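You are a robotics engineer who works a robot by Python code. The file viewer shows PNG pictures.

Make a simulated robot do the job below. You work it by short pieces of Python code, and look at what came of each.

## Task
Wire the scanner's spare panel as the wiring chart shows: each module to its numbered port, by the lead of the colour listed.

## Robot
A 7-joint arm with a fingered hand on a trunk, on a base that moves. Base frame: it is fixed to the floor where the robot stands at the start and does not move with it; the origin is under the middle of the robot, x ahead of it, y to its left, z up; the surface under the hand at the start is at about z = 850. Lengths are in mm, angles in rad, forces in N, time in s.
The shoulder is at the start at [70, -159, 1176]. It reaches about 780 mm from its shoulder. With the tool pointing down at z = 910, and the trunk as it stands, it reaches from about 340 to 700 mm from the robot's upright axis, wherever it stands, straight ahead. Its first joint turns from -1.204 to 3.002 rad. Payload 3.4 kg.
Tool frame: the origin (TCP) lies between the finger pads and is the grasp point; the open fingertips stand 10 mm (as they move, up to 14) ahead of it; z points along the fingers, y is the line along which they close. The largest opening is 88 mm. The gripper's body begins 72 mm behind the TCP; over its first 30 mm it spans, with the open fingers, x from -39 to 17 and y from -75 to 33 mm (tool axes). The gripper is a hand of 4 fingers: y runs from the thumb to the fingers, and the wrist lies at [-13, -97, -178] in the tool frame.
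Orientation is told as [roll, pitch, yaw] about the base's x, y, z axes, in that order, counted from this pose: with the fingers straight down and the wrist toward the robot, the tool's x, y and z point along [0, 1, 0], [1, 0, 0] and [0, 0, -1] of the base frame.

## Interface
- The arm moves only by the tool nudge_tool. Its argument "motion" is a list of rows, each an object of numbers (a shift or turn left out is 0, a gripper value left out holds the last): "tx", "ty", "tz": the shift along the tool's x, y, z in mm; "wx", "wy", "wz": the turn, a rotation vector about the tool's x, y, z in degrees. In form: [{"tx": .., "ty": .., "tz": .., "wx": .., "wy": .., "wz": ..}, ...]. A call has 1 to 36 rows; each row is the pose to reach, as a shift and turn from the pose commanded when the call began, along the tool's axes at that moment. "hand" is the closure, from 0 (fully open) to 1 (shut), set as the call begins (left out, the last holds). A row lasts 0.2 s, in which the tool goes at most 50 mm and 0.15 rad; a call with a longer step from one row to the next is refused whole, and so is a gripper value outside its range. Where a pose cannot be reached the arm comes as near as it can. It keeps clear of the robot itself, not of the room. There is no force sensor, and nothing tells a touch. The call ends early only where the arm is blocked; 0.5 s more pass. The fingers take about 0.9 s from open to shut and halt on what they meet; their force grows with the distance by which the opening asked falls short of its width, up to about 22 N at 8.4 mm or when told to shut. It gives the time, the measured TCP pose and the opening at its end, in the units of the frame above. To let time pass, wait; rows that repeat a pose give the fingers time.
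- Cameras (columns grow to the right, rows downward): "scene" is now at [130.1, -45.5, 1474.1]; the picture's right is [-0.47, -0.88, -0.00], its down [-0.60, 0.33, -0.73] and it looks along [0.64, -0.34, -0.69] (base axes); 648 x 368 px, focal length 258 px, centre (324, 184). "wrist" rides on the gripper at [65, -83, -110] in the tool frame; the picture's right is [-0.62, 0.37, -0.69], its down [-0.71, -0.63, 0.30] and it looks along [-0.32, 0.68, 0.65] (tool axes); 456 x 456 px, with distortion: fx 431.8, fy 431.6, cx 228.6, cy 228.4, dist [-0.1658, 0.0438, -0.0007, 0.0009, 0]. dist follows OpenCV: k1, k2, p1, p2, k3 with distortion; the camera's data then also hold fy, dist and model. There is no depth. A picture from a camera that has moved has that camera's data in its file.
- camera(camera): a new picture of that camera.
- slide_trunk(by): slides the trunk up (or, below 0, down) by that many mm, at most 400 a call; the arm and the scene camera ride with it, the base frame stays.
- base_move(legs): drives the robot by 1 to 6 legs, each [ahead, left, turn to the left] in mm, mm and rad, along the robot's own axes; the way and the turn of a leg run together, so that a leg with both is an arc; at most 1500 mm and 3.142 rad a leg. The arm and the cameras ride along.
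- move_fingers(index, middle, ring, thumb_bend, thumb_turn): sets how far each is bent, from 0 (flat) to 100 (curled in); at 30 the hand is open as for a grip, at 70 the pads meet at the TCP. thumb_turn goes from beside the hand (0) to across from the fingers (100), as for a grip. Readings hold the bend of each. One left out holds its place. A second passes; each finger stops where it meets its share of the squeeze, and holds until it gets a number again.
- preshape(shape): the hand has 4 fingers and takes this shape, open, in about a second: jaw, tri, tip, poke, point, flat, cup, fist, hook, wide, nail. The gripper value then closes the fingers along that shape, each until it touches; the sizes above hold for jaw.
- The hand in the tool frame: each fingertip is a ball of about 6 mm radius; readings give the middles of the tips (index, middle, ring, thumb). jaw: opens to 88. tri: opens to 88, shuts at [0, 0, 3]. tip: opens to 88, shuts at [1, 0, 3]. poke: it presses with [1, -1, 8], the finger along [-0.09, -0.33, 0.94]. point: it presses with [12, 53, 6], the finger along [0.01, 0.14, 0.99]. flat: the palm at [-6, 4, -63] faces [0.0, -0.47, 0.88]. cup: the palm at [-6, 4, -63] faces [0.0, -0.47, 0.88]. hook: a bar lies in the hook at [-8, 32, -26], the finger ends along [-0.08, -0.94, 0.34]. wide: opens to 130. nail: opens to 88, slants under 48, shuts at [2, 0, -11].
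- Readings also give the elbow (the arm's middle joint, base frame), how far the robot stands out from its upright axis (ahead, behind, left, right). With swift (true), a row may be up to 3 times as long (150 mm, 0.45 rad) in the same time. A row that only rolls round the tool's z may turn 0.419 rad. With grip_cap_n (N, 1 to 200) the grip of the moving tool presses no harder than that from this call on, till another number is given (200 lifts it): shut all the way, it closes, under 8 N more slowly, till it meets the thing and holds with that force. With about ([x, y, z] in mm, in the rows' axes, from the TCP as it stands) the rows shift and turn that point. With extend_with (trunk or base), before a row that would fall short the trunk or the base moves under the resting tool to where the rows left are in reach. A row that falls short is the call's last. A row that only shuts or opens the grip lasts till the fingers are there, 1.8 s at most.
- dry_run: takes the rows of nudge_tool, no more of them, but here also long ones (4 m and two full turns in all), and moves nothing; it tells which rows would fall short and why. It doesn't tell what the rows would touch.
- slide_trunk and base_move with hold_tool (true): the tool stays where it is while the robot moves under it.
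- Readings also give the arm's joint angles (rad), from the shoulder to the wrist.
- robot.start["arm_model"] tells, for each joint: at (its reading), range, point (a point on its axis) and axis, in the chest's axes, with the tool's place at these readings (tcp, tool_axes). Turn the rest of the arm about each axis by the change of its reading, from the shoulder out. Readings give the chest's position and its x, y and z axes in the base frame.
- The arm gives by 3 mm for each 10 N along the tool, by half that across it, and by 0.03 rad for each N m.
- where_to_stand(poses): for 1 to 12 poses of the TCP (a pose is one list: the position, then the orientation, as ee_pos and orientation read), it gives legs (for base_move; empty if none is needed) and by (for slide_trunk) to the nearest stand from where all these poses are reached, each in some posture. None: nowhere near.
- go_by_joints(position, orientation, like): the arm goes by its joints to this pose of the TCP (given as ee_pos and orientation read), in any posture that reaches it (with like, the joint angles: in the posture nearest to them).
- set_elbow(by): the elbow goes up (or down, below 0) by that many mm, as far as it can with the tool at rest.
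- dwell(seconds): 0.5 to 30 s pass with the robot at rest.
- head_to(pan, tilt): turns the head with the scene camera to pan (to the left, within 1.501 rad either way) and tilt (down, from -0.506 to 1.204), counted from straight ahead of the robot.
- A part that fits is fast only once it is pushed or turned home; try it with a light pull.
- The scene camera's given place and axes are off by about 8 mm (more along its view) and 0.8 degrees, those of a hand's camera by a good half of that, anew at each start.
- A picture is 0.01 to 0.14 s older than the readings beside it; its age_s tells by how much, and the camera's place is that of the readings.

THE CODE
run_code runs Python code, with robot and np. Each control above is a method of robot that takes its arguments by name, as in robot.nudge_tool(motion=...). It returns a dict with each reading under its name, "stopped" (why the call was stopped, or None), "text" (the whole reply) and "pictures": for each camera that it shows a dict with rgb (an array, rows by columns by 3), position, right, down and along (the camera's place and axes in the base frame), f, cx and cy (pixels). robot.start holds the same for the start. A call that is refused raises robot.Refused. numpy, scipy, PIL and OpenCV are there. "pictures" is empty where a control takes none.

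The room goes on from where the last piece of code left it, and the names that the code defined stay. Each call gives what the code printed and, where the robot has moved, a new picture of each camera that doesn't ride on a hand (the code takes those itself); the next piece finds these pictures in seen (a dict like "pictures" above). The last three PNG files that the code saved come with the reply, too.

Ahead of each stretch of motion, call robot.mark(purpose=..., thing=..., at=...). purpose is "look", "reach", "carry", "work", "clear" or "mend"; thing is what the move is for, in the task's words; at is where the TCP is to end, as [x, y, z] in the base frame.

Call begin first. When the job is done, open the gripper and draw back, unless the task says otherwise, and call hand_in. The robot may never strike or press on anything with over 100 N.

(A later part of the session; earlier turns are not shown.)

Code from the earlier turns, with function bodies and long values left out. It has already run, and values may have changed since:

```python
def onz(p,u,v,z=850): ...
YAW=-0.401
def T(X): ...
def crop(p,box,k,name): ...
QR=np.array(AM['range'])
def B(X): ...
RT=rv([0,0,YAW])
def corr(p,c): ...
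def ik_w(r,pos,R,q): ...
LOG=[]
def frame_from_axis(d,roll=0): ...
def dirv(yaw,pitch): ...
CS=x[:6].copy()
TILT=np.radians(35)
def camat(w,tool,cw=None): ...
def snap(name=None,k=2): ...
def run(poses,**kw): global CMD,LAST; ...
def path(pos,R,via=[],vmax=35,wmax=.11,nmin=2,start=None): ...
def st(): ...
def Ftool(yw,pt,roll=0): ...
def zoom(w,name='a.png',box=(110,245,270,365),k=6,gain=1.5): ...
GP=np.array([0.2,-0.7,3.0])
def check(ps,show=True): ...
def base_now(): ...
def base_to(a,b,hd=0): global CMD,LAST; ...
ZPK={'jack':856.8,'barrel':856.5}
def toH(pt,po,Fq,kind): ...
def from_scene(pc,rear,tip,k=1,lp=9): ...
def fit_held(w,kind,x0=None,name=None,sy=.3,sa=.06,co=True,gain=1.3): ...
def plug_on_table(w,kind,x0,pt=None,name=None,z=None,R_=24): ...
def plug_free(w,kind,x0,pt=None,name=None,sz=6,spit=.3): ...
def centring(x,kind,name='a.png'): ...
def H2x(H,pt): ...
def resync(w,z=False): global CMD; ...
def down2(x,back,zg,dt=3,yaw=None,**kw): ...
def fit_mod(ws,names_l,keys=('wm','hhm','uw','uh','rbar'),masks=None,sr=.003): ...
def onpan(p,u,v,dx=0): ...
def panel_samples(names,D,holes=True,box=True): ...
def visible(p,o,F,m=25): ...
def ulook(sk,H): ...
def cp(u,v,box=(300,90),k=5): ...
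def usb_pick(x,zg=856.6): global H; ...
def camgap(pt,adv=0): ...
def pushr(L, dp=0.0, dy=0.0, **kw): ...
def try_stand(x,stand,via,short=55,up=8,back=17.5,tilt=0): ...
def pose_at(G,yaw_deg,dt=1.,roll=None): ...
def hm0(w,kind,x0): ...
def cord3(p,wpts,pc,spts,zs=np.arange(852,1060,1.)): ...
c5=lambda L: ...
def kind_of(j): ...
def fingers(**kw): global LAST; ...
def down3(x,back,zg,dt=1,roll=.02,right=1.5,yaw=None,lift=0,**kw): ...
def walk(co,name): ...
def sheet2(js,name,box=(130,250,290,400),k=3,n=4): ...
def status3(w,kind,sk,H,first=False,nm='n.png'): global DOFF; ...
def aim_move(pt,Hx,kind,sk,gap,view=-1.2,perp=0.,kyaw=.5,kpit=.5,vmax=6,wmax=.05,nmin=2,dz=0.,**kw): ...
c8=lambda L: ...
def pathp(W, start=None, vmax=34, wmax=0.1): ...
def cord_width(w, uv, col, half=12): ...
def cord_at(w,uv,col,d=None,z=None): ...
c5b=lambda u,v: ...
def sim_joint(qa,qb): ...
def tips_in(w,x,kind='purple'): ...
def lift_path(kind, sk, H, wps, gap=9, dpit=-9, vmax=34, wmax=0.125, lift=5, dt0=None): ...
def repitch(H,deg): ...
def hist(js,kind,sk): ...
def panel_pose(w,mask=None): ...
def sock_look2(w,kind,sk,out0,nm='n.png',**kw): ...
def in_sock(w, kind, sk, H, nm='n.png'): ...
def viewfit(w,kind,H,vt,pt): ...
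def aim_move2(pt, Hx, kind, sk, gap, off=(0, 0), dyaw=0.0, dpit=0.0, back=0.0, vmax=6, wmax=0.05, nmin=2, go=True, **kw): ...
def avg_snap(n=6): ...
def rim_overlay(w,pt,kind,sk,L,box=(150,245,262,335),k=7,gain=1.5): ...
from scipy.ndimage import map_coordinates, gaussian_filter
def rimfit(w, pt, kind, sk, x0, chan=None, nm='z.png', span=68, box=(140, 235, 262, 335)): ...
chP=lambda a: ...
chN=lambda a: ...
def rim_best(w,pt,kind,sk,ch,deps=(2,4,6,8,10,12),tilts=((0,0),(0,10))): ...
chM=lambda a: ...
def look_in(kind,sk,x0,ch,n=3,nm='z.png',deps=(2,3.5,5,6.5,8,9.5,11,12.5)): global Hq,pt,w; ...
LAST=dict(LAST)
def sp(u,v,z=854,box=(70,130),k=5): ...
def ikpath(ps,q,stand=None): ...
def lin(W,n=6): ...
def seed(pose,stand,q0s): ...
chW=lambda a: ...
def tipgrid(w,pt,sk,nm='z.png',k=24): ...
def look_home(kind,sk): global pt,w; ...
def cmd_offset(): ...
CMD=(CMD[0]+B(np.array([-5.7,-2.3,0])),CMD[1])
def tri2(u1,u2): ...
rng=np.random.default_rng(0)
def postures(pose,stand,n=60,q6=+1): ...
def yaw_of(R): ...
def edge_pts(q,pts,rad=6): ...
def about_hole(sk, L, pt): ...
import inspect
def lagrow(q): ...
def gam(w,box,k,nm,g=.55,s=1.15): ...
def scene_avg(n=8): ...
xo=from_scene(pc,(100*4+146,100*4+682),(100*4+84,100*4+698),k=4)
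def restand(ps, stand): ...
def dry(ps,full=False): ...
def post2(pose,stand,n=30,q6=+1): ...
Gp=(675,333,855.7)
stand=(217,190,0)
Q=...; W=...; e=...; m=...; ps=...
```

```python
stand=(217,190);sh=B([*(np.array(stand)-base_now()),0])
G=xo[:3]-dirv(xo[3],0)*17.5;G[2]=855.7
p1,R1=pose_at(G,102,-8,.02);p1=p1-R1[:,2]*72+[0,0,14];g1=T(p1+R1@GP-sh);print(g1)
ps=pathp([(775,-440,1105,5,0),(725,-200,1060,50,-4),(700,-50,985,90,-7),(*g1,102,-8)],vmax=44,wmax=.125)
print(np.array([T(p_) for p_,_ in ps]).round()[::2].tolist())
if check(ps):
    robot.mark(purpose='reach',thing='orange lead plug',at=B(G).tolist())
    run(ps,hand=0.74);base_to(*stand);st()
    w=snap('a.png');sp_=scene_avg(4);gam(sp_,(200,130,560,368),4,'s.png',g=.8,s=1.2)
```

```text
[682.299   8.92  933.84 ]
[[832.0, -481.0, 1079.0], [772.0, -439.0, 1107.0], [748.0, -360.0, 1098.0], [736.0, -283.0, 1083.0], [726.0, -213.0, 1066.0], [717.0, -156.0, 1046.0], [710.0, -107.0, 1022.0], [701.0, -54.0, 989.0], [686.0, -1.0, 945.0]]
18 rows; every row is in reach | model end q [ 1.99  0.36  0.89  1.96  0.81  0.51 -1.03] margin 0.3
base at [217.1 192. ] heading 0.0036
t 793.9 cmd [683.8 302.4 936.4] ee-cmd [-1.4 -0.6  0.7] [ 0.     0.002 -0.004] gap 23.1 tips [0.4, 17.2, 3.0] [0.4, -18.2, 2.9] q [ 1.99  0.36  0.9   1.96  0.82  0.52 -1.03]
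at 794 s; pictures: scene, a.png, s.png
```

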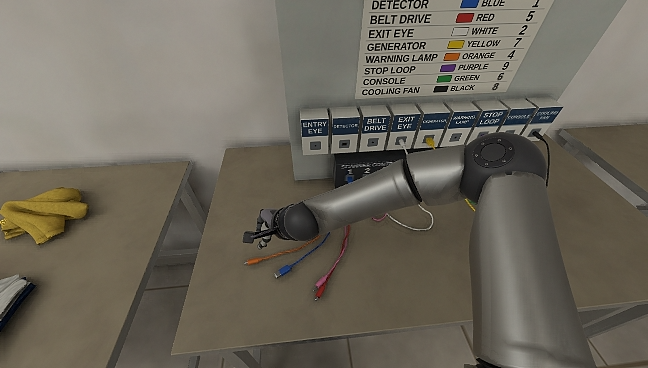

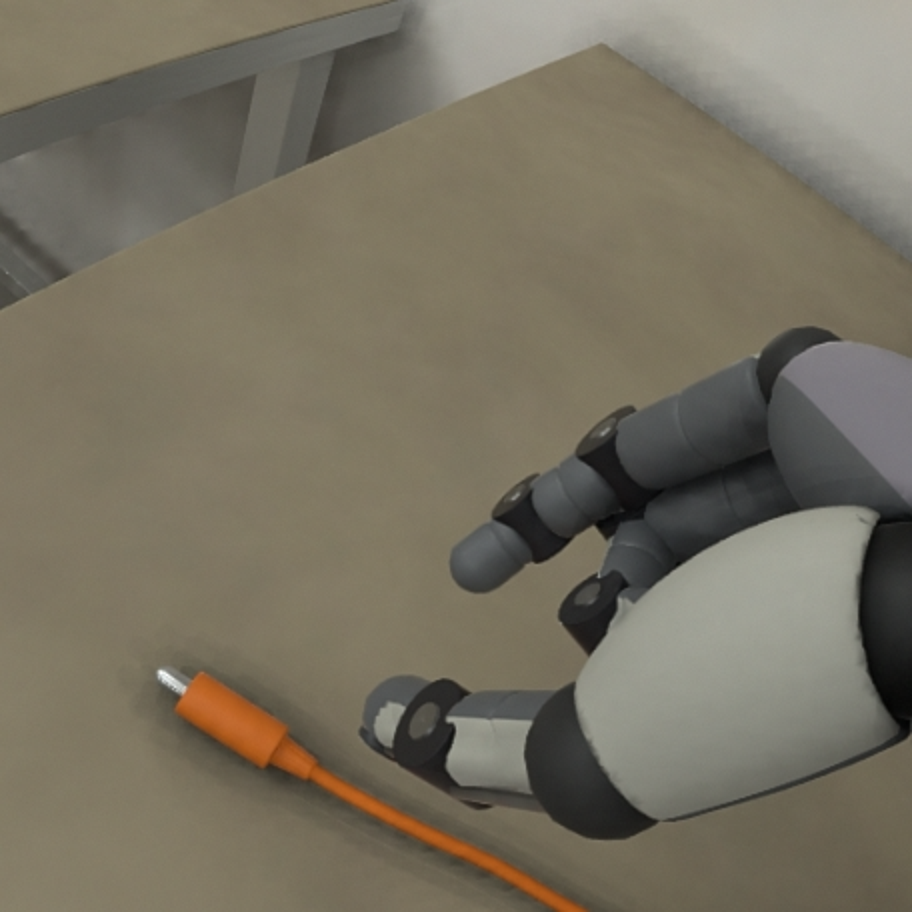

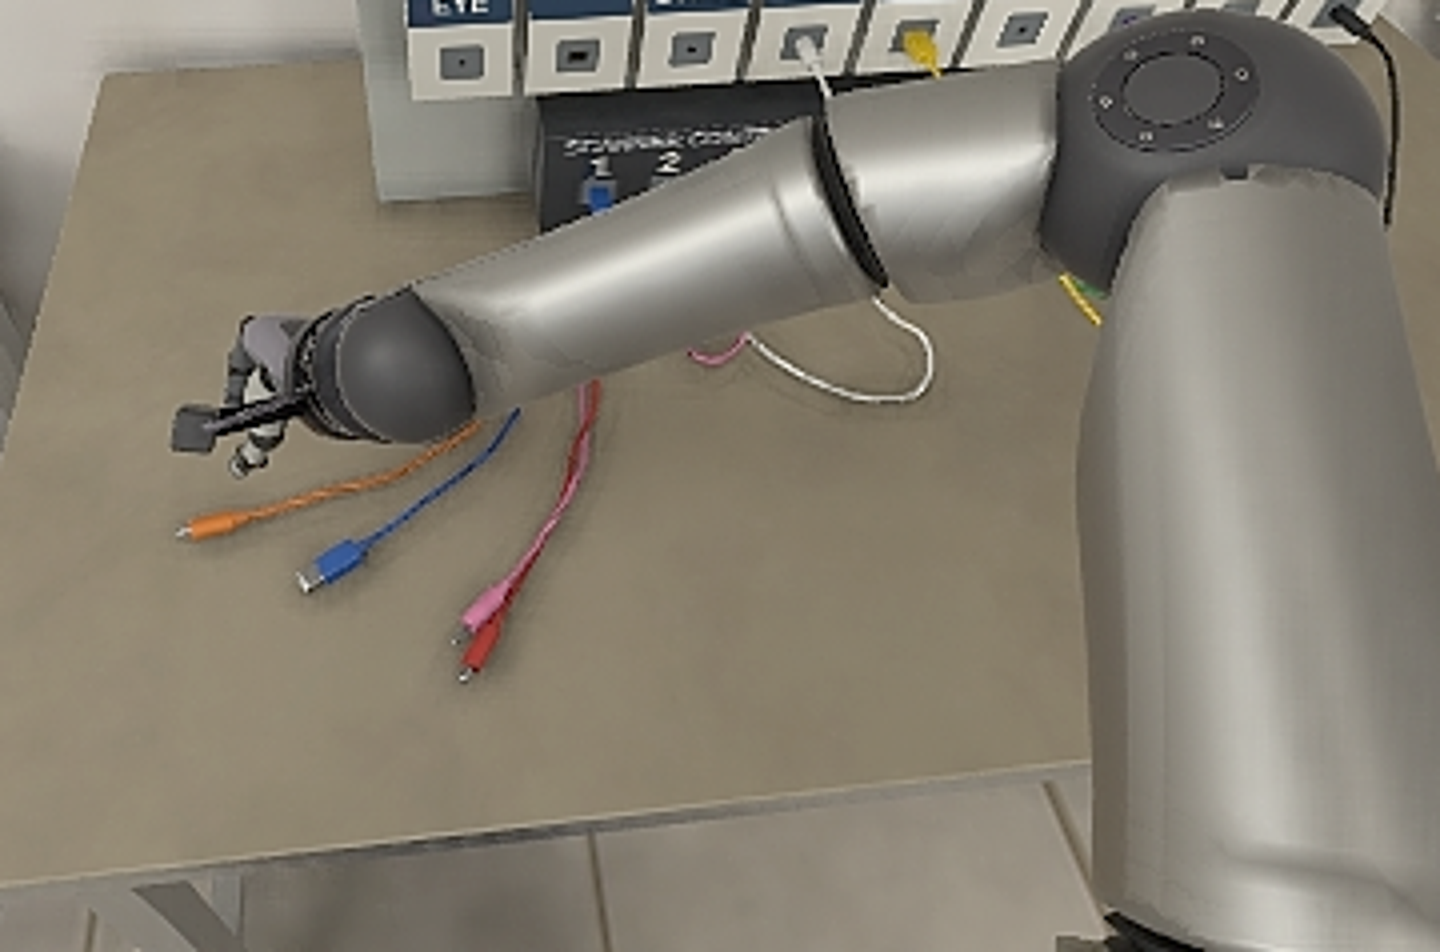

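```python
w=avg_snap(3);pw=camat(w,w['tool'])
xo=from_scene(pw,(280*1,748),(160,672),k=2)
xo,med=plug_on_table(w,'orange',xo,name='a.png',R_=12)
sp_=scene_avg(8);pc=corr(sp_,CS);gam(sp_,(235,225,365,310),10,'s.png',g=.8,s=1.3)
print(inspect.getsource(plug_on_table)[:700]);print(ZPK)
def cord_pts(p,seed,chan,z=852.6,n=12,rad=3):
    # centre line of a cord between two picture points
    I=chan(p['rgb'].astype(float));a_,b_=np.array(seed[0],float),np.array(seed[1],float);d=(b_-a_)/np.linalg.norm(b_-a_);nn=np.array([-d[1],d[0]]);out=[]
    for u in np.linspace(0,1,n):
        c=a_+(b_-a_)*u;s=np.arange(-rad,rad+.01,.1);q=c+nn*s[:,None];v=sum(map_coordinates(I,[q[:,1]+d[1]*t,q[:,0]+d[0]*t],order=1) for t in (-1,0,1));v=np.clip(v-np.median(v)-.3*(v.max()-np.median(v)),0,None)
        out.append(T(onz(p,*(c+nn*(v@s)/v.sum()),z)))
    return np.array(out)
k4=lambda u,v:(200+(u+.5)/4-.5,130+(v+.5)/4-.5)
cb=cord_pts(pc,[k4(372,541),k4(490,452)],lambda r:r[...,2]-r[...,0]);print(cb.round(1))
co=cord_pts(pc,[k4(250,516),k4(380,480)],lambda r:r[...,0]-r[...,2],n=6);print(co.round(1))
cw_=cord_pts(pw,[(160,387),(285,450)],lambda r:r[...,0]-r[...,2],n=6,rad=8);print(cw_.round(1))
x2,_=plug_on_table(sp_|dict(tool=None),'orange',xo) if 0 else (0,0)
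print(T(onz(pc,*k4(212,526),856.5)).round(1),(xo[:3]-dirv(xo[3],0)*12.8).round(1))
```

```text
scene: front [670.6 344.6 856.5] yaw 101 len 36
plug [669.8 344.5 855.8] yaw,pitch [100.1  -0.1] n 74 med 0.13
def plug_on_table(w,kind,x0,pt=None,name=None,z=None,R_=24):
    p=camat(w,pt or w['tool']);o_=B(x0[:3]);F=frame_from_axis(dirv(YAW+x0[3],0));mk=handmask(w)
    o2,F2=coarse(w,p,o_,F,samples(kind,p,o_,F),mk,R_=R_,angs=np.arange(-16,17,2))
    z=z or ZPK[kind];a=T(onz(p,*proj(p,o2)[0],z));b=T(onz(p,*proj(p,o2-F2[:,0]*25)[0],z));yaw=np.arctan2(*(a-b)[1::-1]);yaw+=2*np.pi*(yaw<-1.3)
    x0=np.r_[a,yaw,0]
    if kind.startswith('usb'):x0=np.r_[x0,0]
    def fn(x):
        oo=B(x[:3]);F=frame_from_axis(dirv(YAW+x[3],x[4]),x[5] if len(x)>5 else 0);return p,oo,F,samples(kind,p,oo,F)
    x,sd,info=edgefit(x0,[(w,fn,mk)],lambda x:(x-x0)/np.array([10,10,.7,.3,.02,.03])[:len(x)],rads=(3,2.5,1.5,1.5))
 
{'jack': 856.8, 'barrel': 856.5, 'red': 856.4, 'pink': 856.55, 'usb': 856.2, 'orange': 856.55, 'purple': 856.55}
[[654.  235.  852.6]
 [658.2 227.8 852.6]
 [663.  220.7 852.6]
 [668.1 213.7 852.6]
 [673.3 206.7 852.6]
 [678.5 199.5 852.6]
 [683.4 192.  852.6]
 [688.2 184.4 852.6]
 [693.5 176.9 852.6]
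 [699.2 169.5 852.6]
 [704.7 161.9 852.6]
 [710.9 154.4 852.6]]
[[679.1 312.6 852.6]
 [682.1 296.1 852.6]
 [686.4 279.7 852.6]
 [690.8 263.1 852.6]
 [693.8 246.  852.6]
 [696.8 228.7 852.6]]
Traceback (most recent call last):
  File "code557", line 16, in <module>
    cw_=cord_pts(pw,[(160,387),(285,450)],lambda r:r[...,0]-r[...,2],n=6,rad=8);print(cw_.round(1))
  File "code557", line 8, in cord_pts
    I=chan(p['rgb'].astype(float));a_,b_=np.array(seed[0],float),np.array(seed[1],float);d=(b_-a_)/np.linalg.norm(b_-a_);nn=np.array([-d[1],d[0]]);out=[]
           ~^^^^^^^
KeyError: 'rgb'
at 794 s; pictures: a.png, s.png
```

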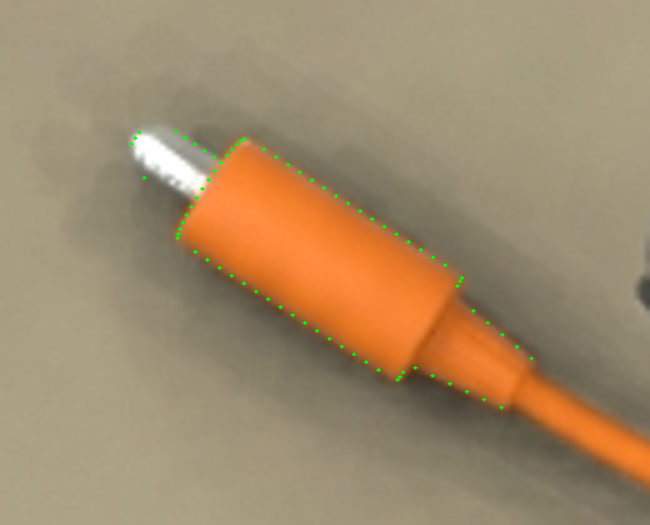

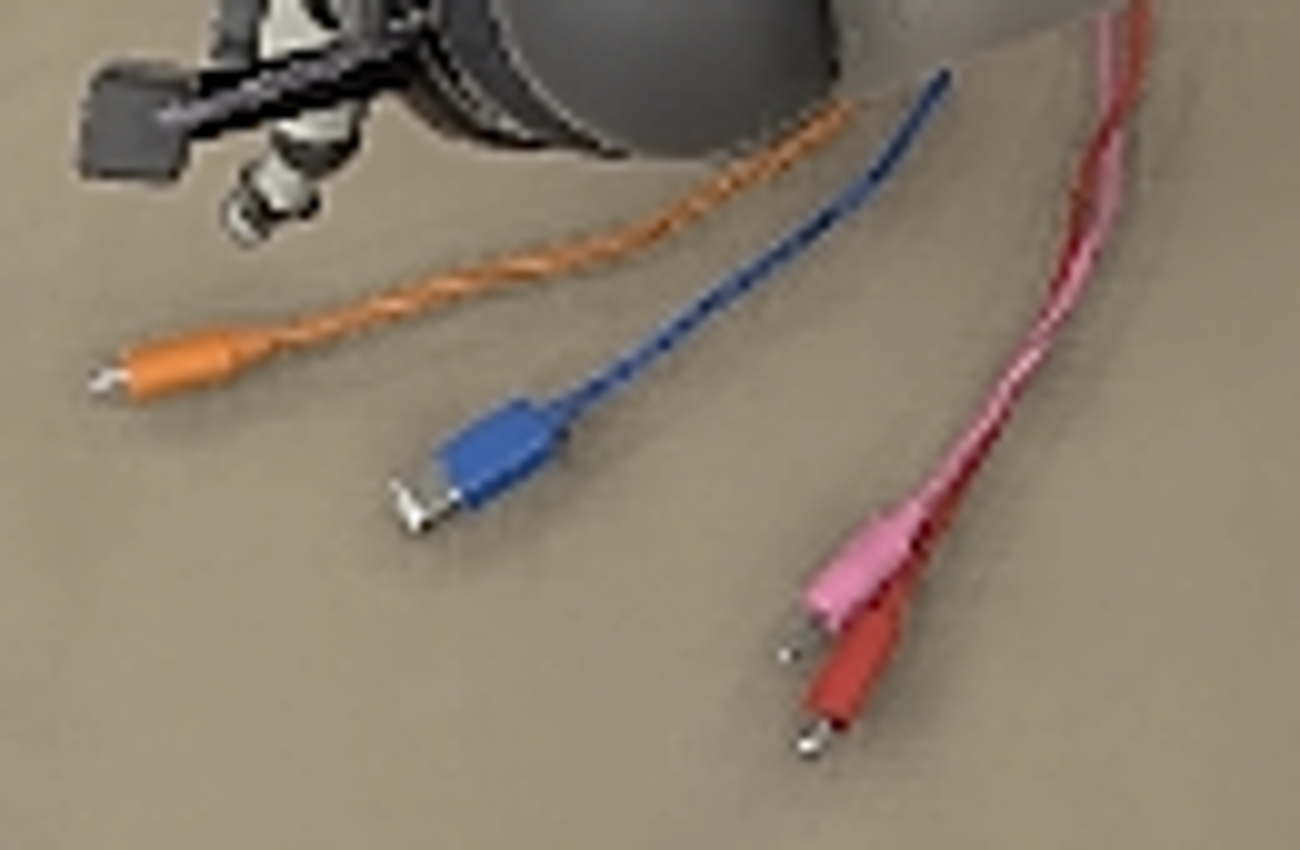

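```python
pw['rgb']=w['rgb'];print(cord_pts(pw,[(160,387),(285,450)],lambda r:r[...,0]-r[...,2],n=6,rad=8).round(1))
print(T(onz(pc,*k4(212,526),855.8)).round(1),(xo[:3]-dirv(xo[3],0)*12.8).round(1))
resync(w)
if down3(xo,17.5,855.7,dt=-8,roll=.02,right=1):
    xo=centring(xo,'orange');zoom(LOG[-1],'z.png',k=5)
```

```text
[[677.5 306.4 852.6]
 [680.3 292.7 852.6]
 [683.8 278.9 852.6]
 [687.9 265.1 852.6]
 [691.  250.9 852.6]
 [693.7 236.4 852.6]]
[671.8 335.3 855.8] [672.  331.9 855.8]
t 795.9 cmd [674.8 326.  858.3] ee-cmd [0.1 1.2 1.9] [ 0.001 -0.001  0.001] gap 23.1 tips [0.4, 17.2, 3.0] [0.4, -18.2, 2.9] q [ 1.72  0.27  0.93  1.85  0.55  0.64 -0.87]
plug [669.9 343.3 856.3] yaw,pitch [100.2   0.6] n 61 med 0.12
I [-15.4 -19.2  -0.5] T [-16.6  17.4   1.5] hand yaw 100.2
at 796 s; pictures: scene, a.png, z.png
```

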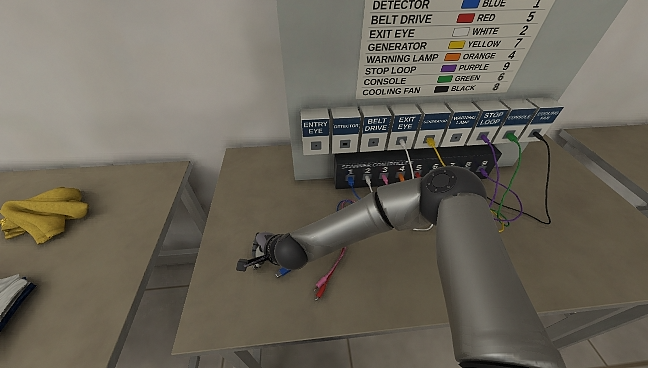

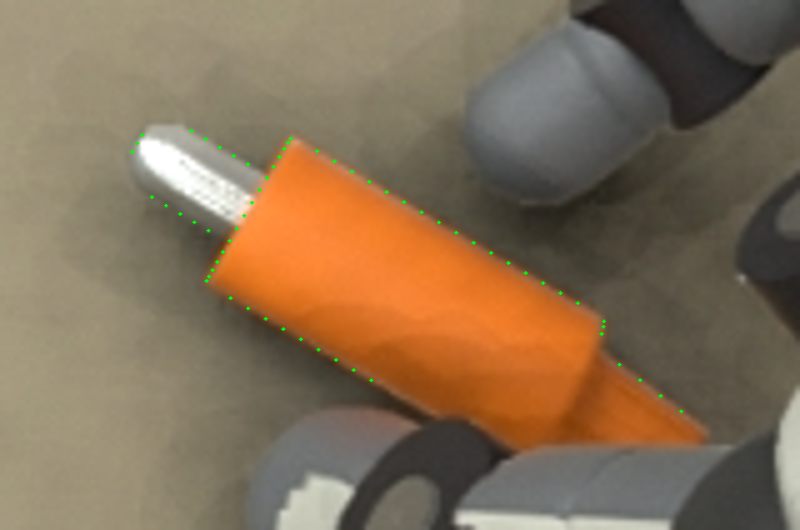

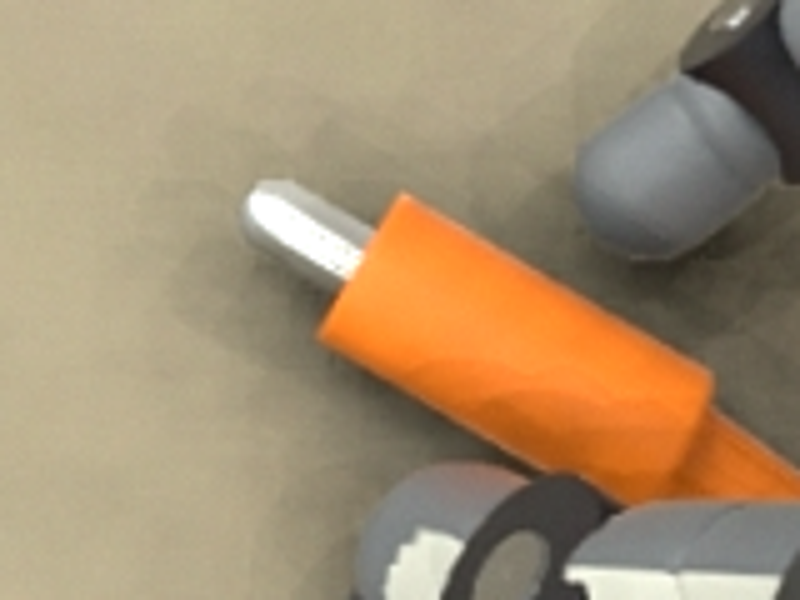

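```python
C=np.array([674.,201.]);Ga=np.r_[C+4*dirv(np.radians(89),0)[:2],864.5]
G0=T(CMD[0]+CMD[1]@GP);print(G0)
pre=[CMD,CMD,(CMD[0]+[0,0,6],CMD[1])]
ps=pre+pathp([(G0[0]+1,G0[1]-30,881,98,-7),(Ga[0]+1,Ga[1]+22,880,91,-4),(*Ga,89,-2)],start=pre[-1],vmax=30)
if check(ps):
    robot.mark(purpose='carry',thing='orange lead plug',at=B(Ga).tolist())
    run(ps,hand=0.945);st();w=snap('a.png');zoom(w,'z.png',k=5)
```

```text
[673.828 327.408 855.7  ]
10 rows; every row is in reach | model end q [ 1.71  0.75  0.88  2.1   0.29  0.63 -0.77] margin 0.41
t 798.5 cmd [674.8 203.2 866.9] ee-cmd [1.1 1.4 0.9] [ 0.     0.001 -0.002] gap 11.1 tips [0.4, 11.4, 2.5] [1.3, -9.7, 1.6] q [ 1.71  0.75  0.89  2.11  0.31  0.64 -0.79]
at 799 s; pictures: scene, a.png, z.png
```

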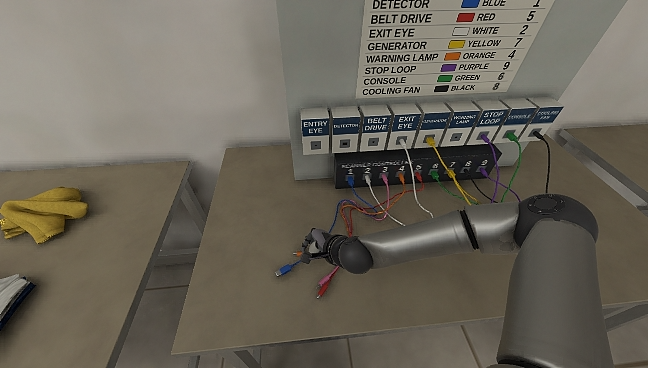

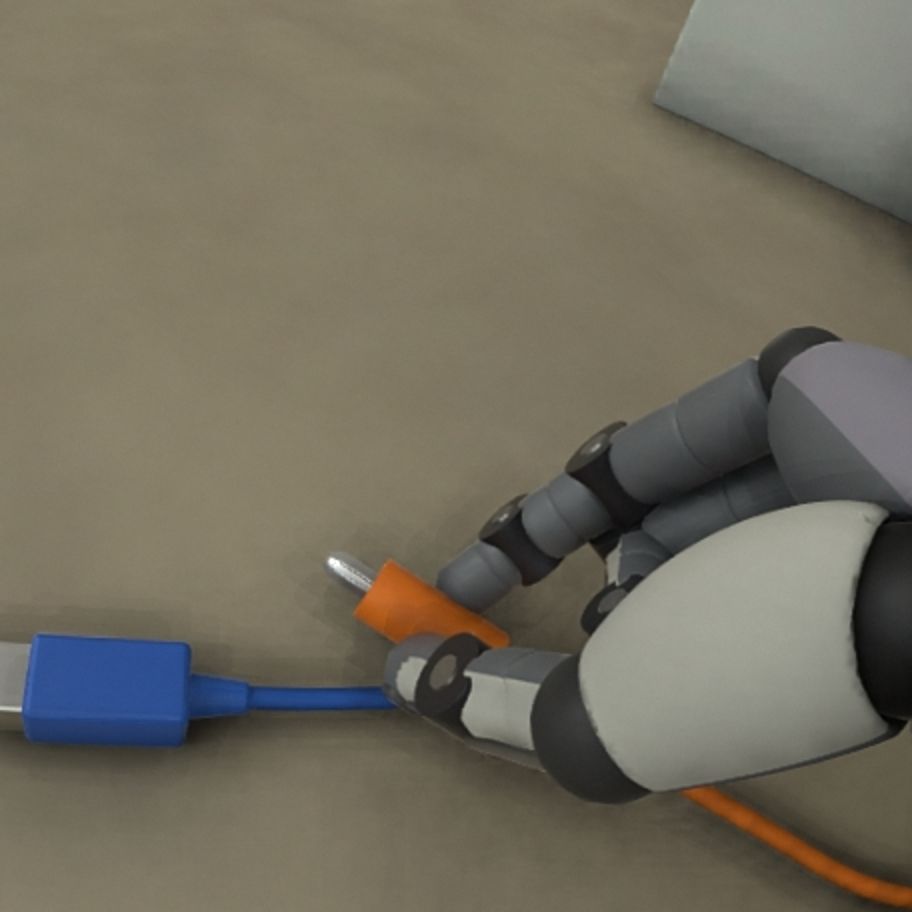

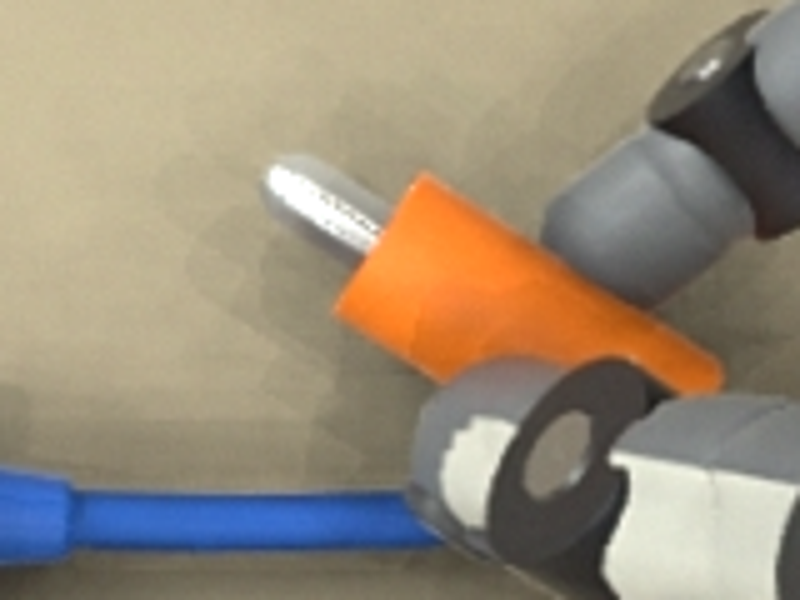

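```python
H=hm0(w,'orange',np.r_[GP+Ftool(0,TILT)[:,0]*15,0,TILT-.1])
pw=camat(w,w['tool']);pw['rgb']=w['rgb']
def plug_from_H(pt,Hx):
    d=RT.T@pt[1]@Ftool(*Hx[3:5])[:,0];yw=np.arctan2(d[1],d[0]);yw+=2*np.pi*(yw<-1.3);return np.r_[T(pt[0]+pt[1]@Hx[:3]),yw,np.arcsin(d[2])]
x=plug_from_H(w['tool'],H);print(x[:3].round(1),np.degrees(x[3:]).round(1))
def crossing(x,cb):
    m=cb.mean(0)[:2];d=np.linalg.svd(cb[:,:2]-m)[2][0];s=np.linalg.solve(np.c_[-dirv(x[3],0)[:2],-d],m-x[:2]);print('cord crosses at back %.1f, angle %.0f'%(s[0],np.degrees(np.arccos(abs(d@dirv(x[3],0)[:2])))));return s[0]
for z in (852.6,854.5):
    cb=cord_pts(pw,[(130,349),(188,349)],lambda r:r[...,2]-r[...,0],z=z,n=6,rad=10);crossing(x,cb)
print(cb.round(1))
```

```text
t 798.5 SUM 2.94 diff 17.42 span 21.6 mid [-15.5   0.1   2.9] ang [  1.1 -10. ] I [ 0.6 12.   3.5] T [ 0.4 -9.6  2.1]
[677.1 221.3 864.4] [87.7  8. ]
cord crosses at back 32.2, angle 31
cord crosses at back 33.9, angle 31
[[652.9 229.5 854.5]
 [654.8 225.9 854.5]
 [656.7 222.4 854.5]
 [658.7 218.8 854.5]
 [660.8 215.2 854.5]
 [662.7 211.4 854.5]]
at 799 s; pictures: none, as the robot has not moved
```

```python
c0,R=CMD
run([(c0+B([-3,-1.5,1.2]),R),(c0+B([-5.5,-2.8,.5]),R),(c0+B([-5.5,-2.8,-1.2]),R)])
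w=snap();H=hm0(w,'orange',H);x=plug_from_H(w['tool'],H);print(x[:3].round(1),np.degrees(x[3:]).round(1))
pw=camat(w,w['tool']);pw['rgb']=w['rgb'];zoom(w,'z.png',k=5);crop(w,(0,200,456,456),3,'a.png')
```

```text
t 799.8 SUM 3.42 diff 17.43 span 21.6 mid [-15.6   0.2   3.4] ang [ 2.1 -9.5] I [ 0.6 11.9  3.5] T [ 0.4 -9.7  2.1]
[671.4 218.7 862.5] [86.7  7.4]
at 800 s; pictures: scene, z.png, a.png
```

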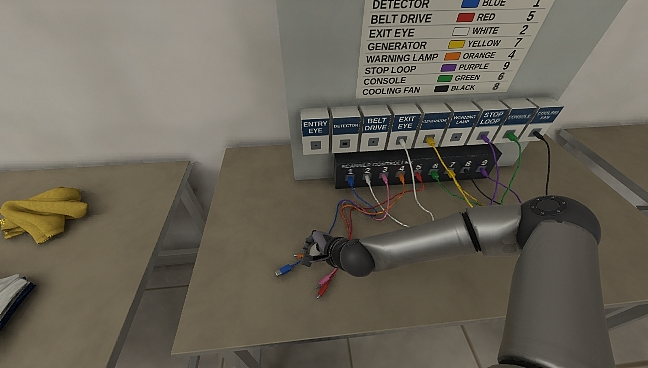

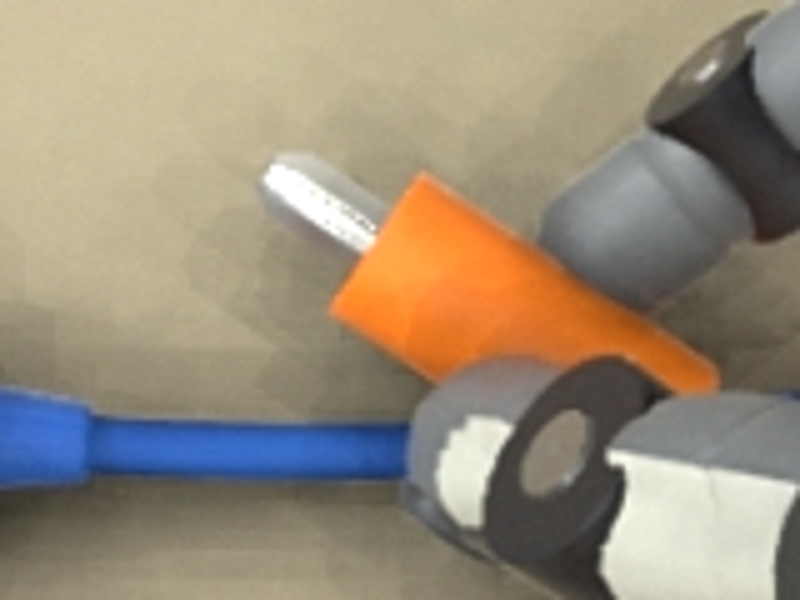

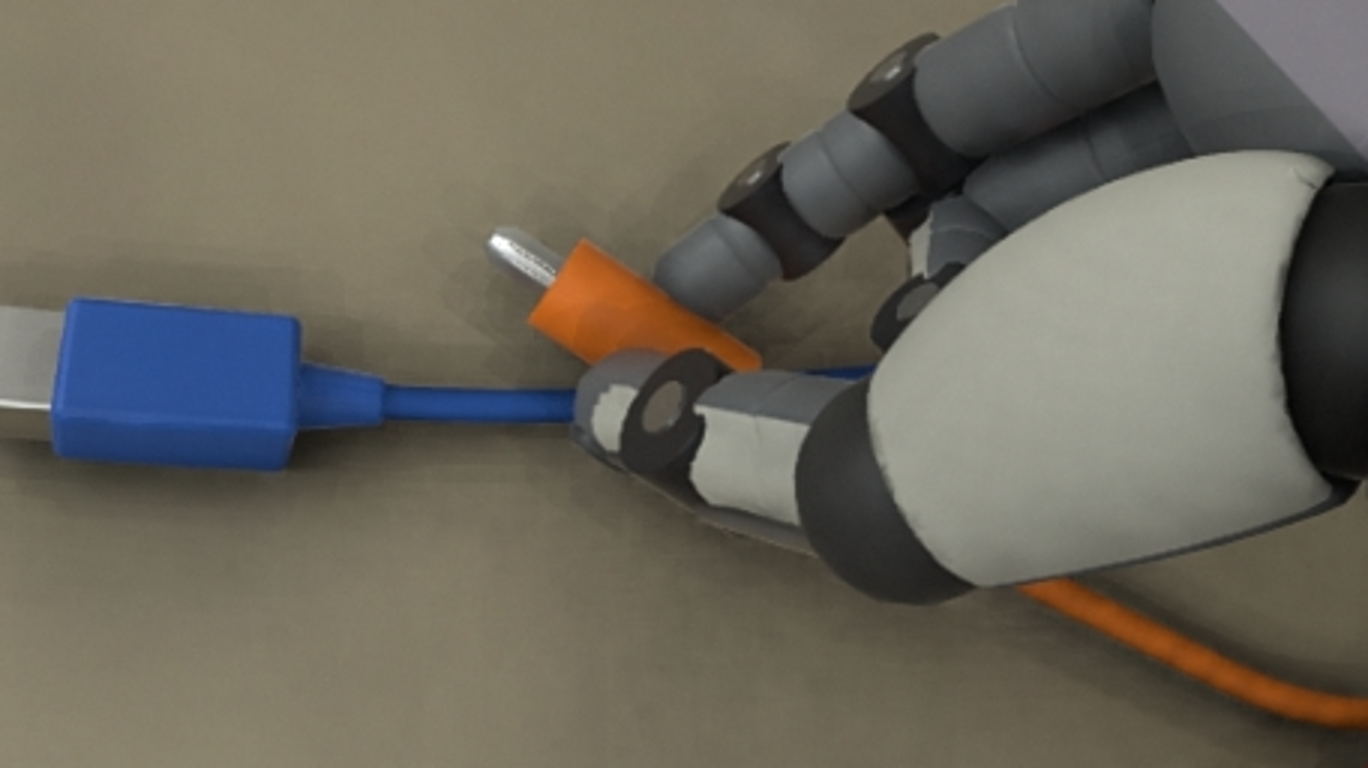

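```python
cb=np.r_[cord_pts(pw,[(160,335),(188,335)],lambda r:r[...,2]-r[...,0],z=853,n=4,rad=10),[T(onz(pw,283,328.5,853))]];crossing(x,cb)
robot.mark(purpose='reach',thing='orange lead plug (lower grip)',at=CMD[0].tolist())
G0=T(CMD[0]+CMD[1]@GP);print(G0)
ps=[CMD,pose_at(G0+[0,0,-.3],88,2,.02),pose_at(G0+[0,-1,-1.3],87.5,6,.02)]
run(ps,hand=0.82);st();w=avg_snap(3)
x0=np.r_[x[:2],857.2,x[3],-.12];x,med=plug_free(w,'orange',x0,name='a.png',sz=1.5);tips_in(w,x,'orange');zoom(w,'z.png',k=5)
```

```text
cord crosses at back 20.4, angle 35
[668.57  202.199 863.3  ]
t 801.4 cmd [669.2 199.  864.1] ee-cmd [0.3 1.6 2.3] [-0.004 -0.005 -0.005] gap 14.8 tips [1.2, 14.4, 4.2] [-0.2, -14.3, 2.7] q [ 1.57  0.86  0.97  2.12  0.11  0.59 -0.66]
plug [672.9 219.6 858.5] yaw,pitch [ 69.6 -10.4] sd [0.4 0.3 0.6] [1.4 2.1] n 35 med 0.12
I [-13.  -16.3   1.7] T [-24.5  11.3   1. ] uI 14.98 uT -9.34 SUM 5.64 tips z 862.5 863.8
at 802 s; pictures: scene, a.png, z.png
```

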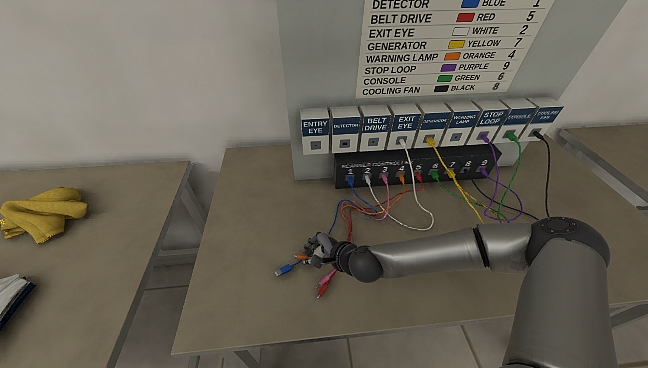

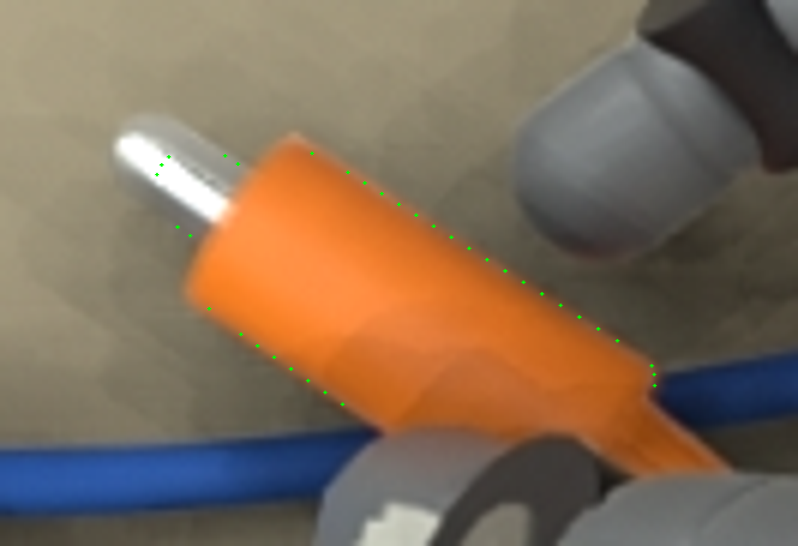

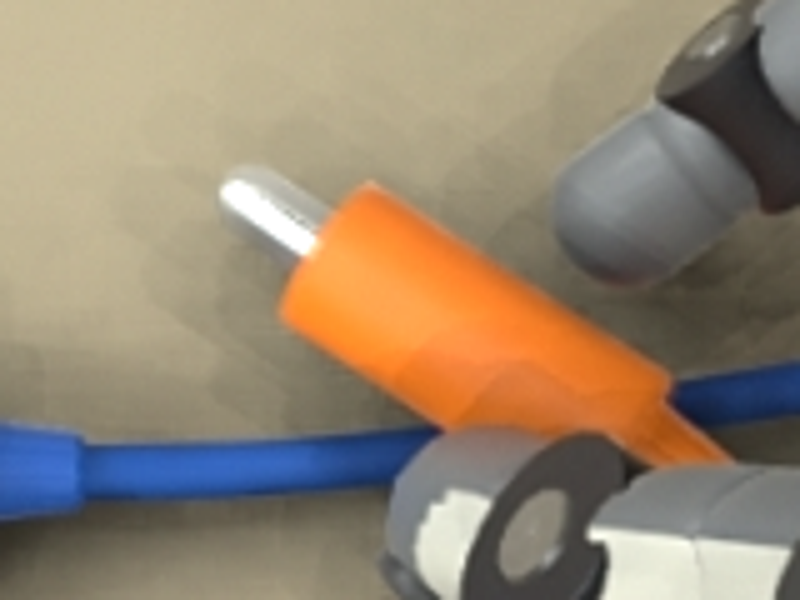

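```python
pw=camat(w,w['tool'])
def refit(w,kind,fr,re,z,pits=(-11,-5,0,5),nm='a.png',sz=1.):
    # fr, re: picture points of the middles of the front and rear faces
    pw=camat(w,w['tool']);best=None
    for pit in pits:
        zf=z+20*np.sin(np.radians(pit));a_=T(onz(pw,*fr,zf));b_=T(onz(pw,*re,zf-25.6*np.sin(np.radians(pit))));yw=np.arctan2(*(a_-b_)[1::-1]);yw+=2*np.pi*(yw<-1.3)
        x,med=plug_free(w,kind,np.r_[a_,yw,np.radians(pit)],sz=sz)
        if best is None or med<best[1]:best=(x,med)
    return plug_free(w,kind,best[0],name=nm,sz=sz)[0]
crop(w,(140,250,290,360),7,'z.png')
x=refit(w,'orange',(186,300),(247,340),860.6);tips_in(w,x,'orange')
```

```text
plug [672.3 220.6 859.8] yaw,pitch [74.4 -2.3] sd [0.3 0.2 0.5] [1.  1.5] n 50 med 0.19
plug [672.  220.4 860.2] yaw,pitch [74.1 -2.8] sd [0.3 0.2 0.4] [1.1 1.8] n 52 med 0.19
plug [671.8 219.1 860.2] yaw,pitch [73.1 -4.2] sd [0.5 0.3 0.7] [2.7 4.4] n 33 med 0.13
plug [670.6 217.7 861.6] yaw,pitch [77.3  3. ] sd [0.5 0.3 0.7] [4.  6.4] n 34 med 0.22
plug [671.7 220.4 860.9] yaw,pitch [74.9 -1.1] sd [0.2 0.1 0.4] [0.9 1.5] n 51 med 0.19
I [-14.5 -16.4   1.4] T [-23.3  12.1   2.5] uI 14.96 uT -9.36 SUM 5.60 tips z 862.5 863.8
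at 802 s; pictures: z.png, a.png
```

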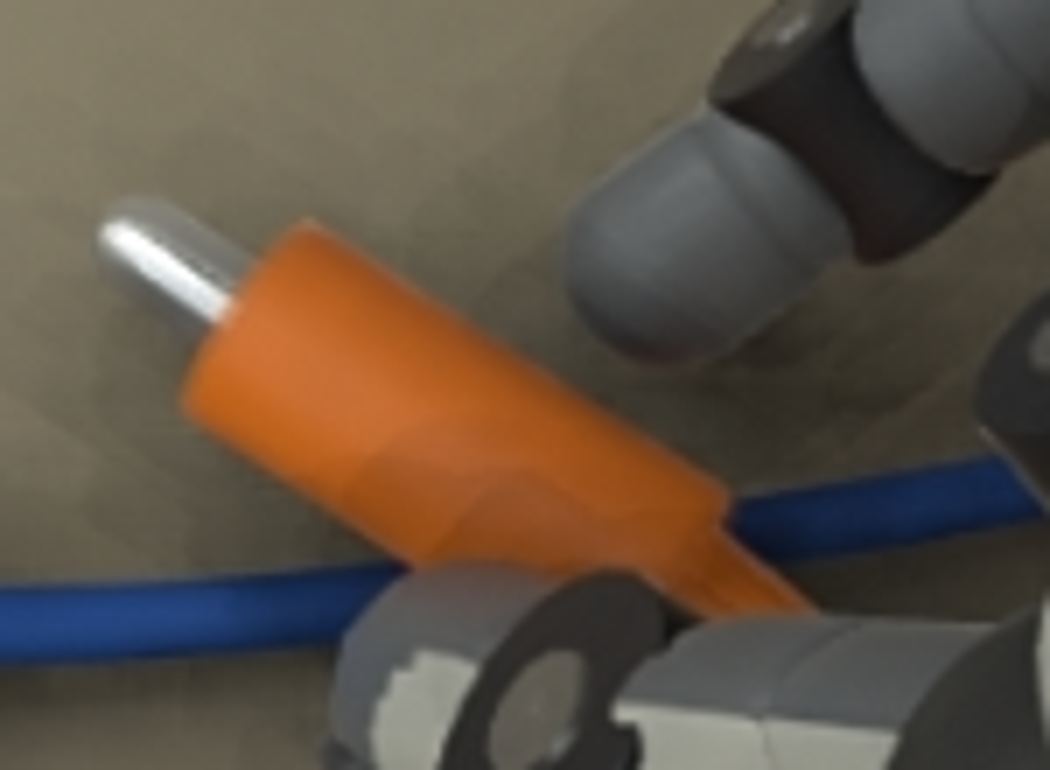

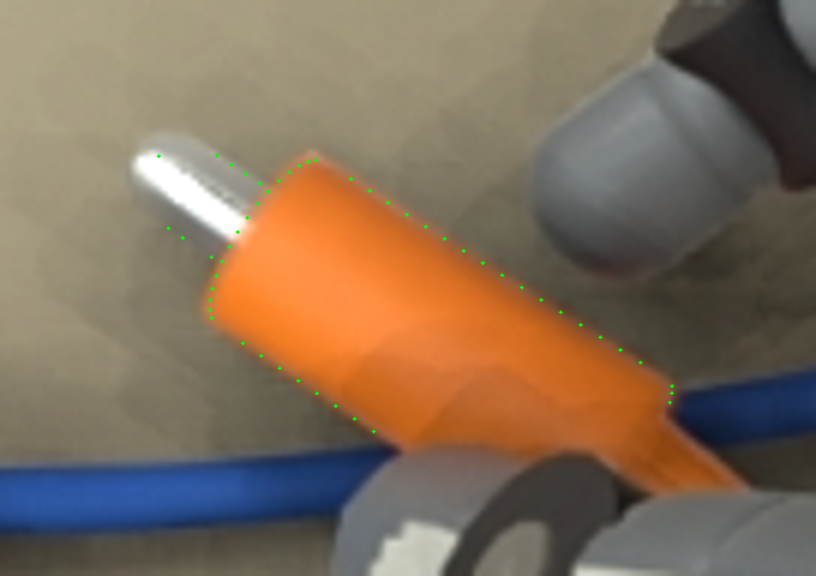

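```python
w=avg_snap(4);crop(w,(140,250,290,360),7,'z.png')
x=refit(w,'orange',(176,295),(236,332),860.6,pits=(-10,-5,0,5,10));tips_in(w,x,'orange')
```

```text
plug [672.1 220.8 860.1] yaw,pitch [75.6 -0.6] sd [0.3 0.2 0.5] [1.1 1.7] n 51 med 0.15
plug [671.7 220.5 860.8] yaw,pitch [75.4 -0.8] sd [0.3 0.1 0.5] [1.  1.6] n 52 med 0.16
plug [671.4 220.5 861.3] yaw,pitch [75.6 -0.1] sd [0.3 0.1 0.5] [1.  1.6] n 52 med 0.24
plug [671.  220.4 862. ] yaw,pitch [76.3  1.2] sd [0.3 0.1 0.5] [0.9 1.4] n 54 med 0.26
plug [670.3 220.4 863.4] yaw,pitch [78.   4.8] sd [0.3 0.1 0.5] [0.6 1.1] n 54 med 0.13
plug [670.7 220.4 862.5] yaw,pitch [77.1  2.7] sd [0.3 0.1 0.5] [0.8 1.3] n 54 med 0.24
I [-15.  -16.4   0.7] T [-22.5  12.1   2.4] uI 14.68 uT -9.37 SUM 5.32 tips z 862.5 863.8
at 802 s; pictures: z.png, a.png
```

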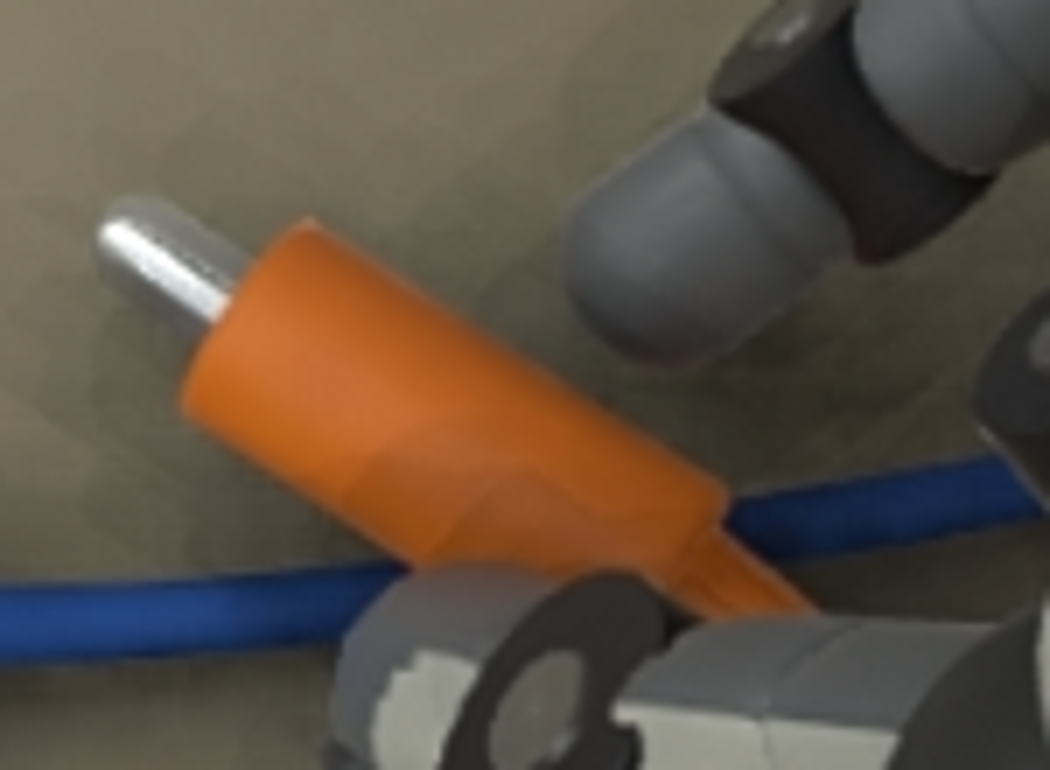

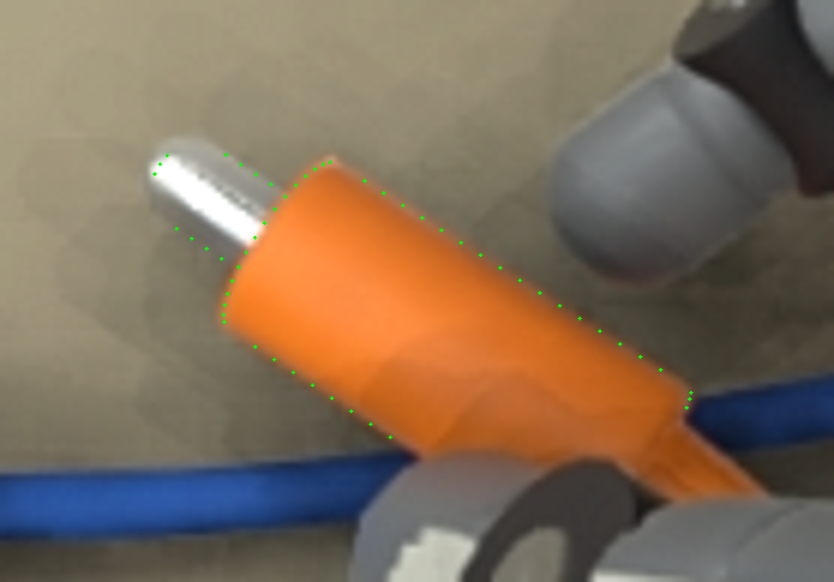

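```python
def shift_in(x,d,yaw,dt=6,z=None,n=3,**kw):
    G0=T(CMD[0]+CMD[1]@GP);G1=G0+frame_from_axis(dirv(x[3],0))@np.array(d,float)
    if z is not None:G1[2]=z
    p1,R1=pose_at(G1,yaw,dt,.02);run(path(p1,R1,vmax=6,wmax=.07,nmin=n),**kw);print('G',G1.round(1))
shift_in(x,(2.2,2.0,0),78.5,z=859.5);st()
w=avg_snap(3);x,med=plug_free(w,'orange',x,name='a.png',sz=1.);tips_in(w,x,'orange')
```

```text
G [667.1 203.8 859.5]
t 803.2 cmd [667.4 201.6 861.6] ee-cmd [-0.5  1.9  0.7] [-0.002 -0.001 -0.002] gap 14.7 tips [1.2, 14.4, 4.2] [-0.2, -14.3, 2.7] q [ 1.51  0.83  1.01  2.17  0.09  0.8  -0.56]
plug [669.4 220.7 862.7] yaw,pitch [77.5  3.8] sd [0.3 0.1 0.5] [0.6 0.9] n 52 med 0.15
I [-15.3 -15.7  -2.4] T [-18.1  13.6  -0.8] uI 12.15 uT -12.04 SUM 0.10 tips z 859.4 860.7
at 803 s; pictures: scene, a.png
```

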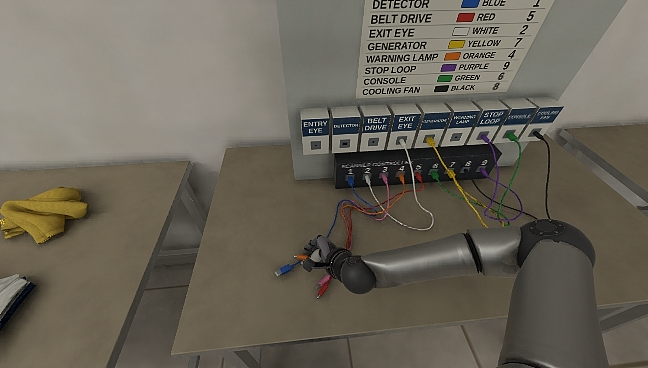

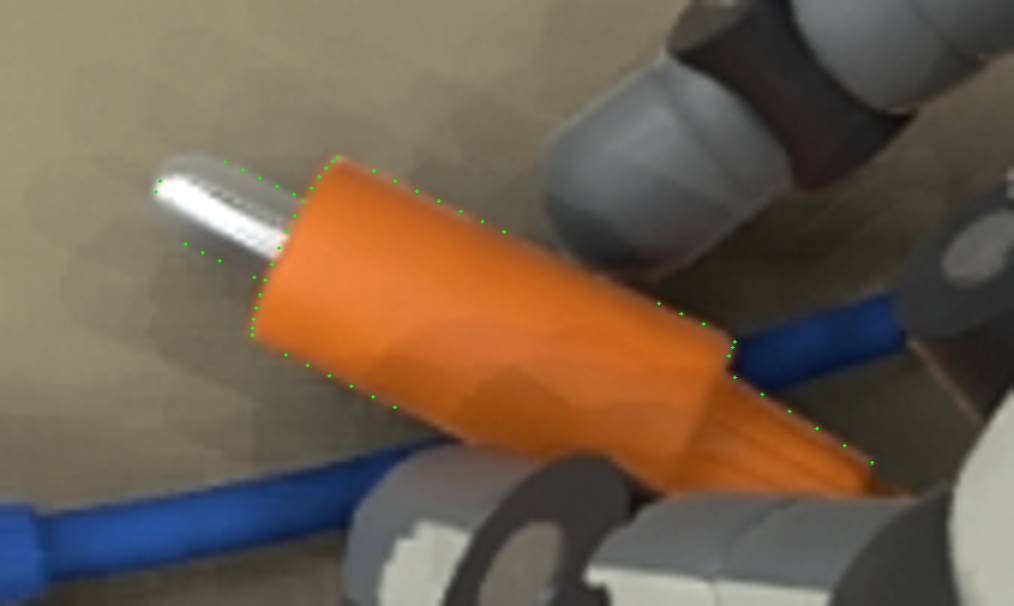

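```python
shift_in(x,(0,.3,-.6),78.5,n=1)
w=avg_snap(2);x,med=plug_free(w,'orange',x,sz=1.);tips_in(w,x,'orange')
run([CMD]*2,hand=0.945);st()
w=avg_snap(3);H=hm0(w,'orange',toH(w['tool'],B(x[:3]),frame_from_axis(dirv(YAW+x[3],x[4])),'orange'));fit_held(w,'orange',H,name='a.png',co=False)
```

```text
G [666.8 203.9 858.9]
plug [669.5 220.5 862. ] yaw,pitch [77.1  2.8] sd [0.3 0.1 0.5] [0.6 0.9] n 53 med 0.14
I [-15.  -15.4  -2.2] T [-18.   13.9  -0.7] uI 11.94 uT -12.23 SUM -0.29 tips z 859.1 860.4
t 805.3 cmd [667.1 201.6 861. ] ee-cmd [-0.3  1.9  1.4] [-0.002 -0.001 -0.002] gap 7.3 tips [0.4, 7.7, 2.6] [-1.3, -10.6, 2.0] q [ 1.51  0.83  1.01  2.17  0.09  0.8  -0.56]
t 805.3 SUM -0.61 diff 17.05 span 20.9 mid [-16.3  -0.1  -0.8] ang [0.2 5.4] I [1.  9.5 3.8] T [ -0.3 -11.4   1.7]
held [13.35 -1.11 12.67] yaw,pitch(,roll) [0.1 5.4] mid in plug [-16.3  -0.2  -0.9] span 20.9 n 49 med 0.22
at 805 s; pictures: scene, a.png
```

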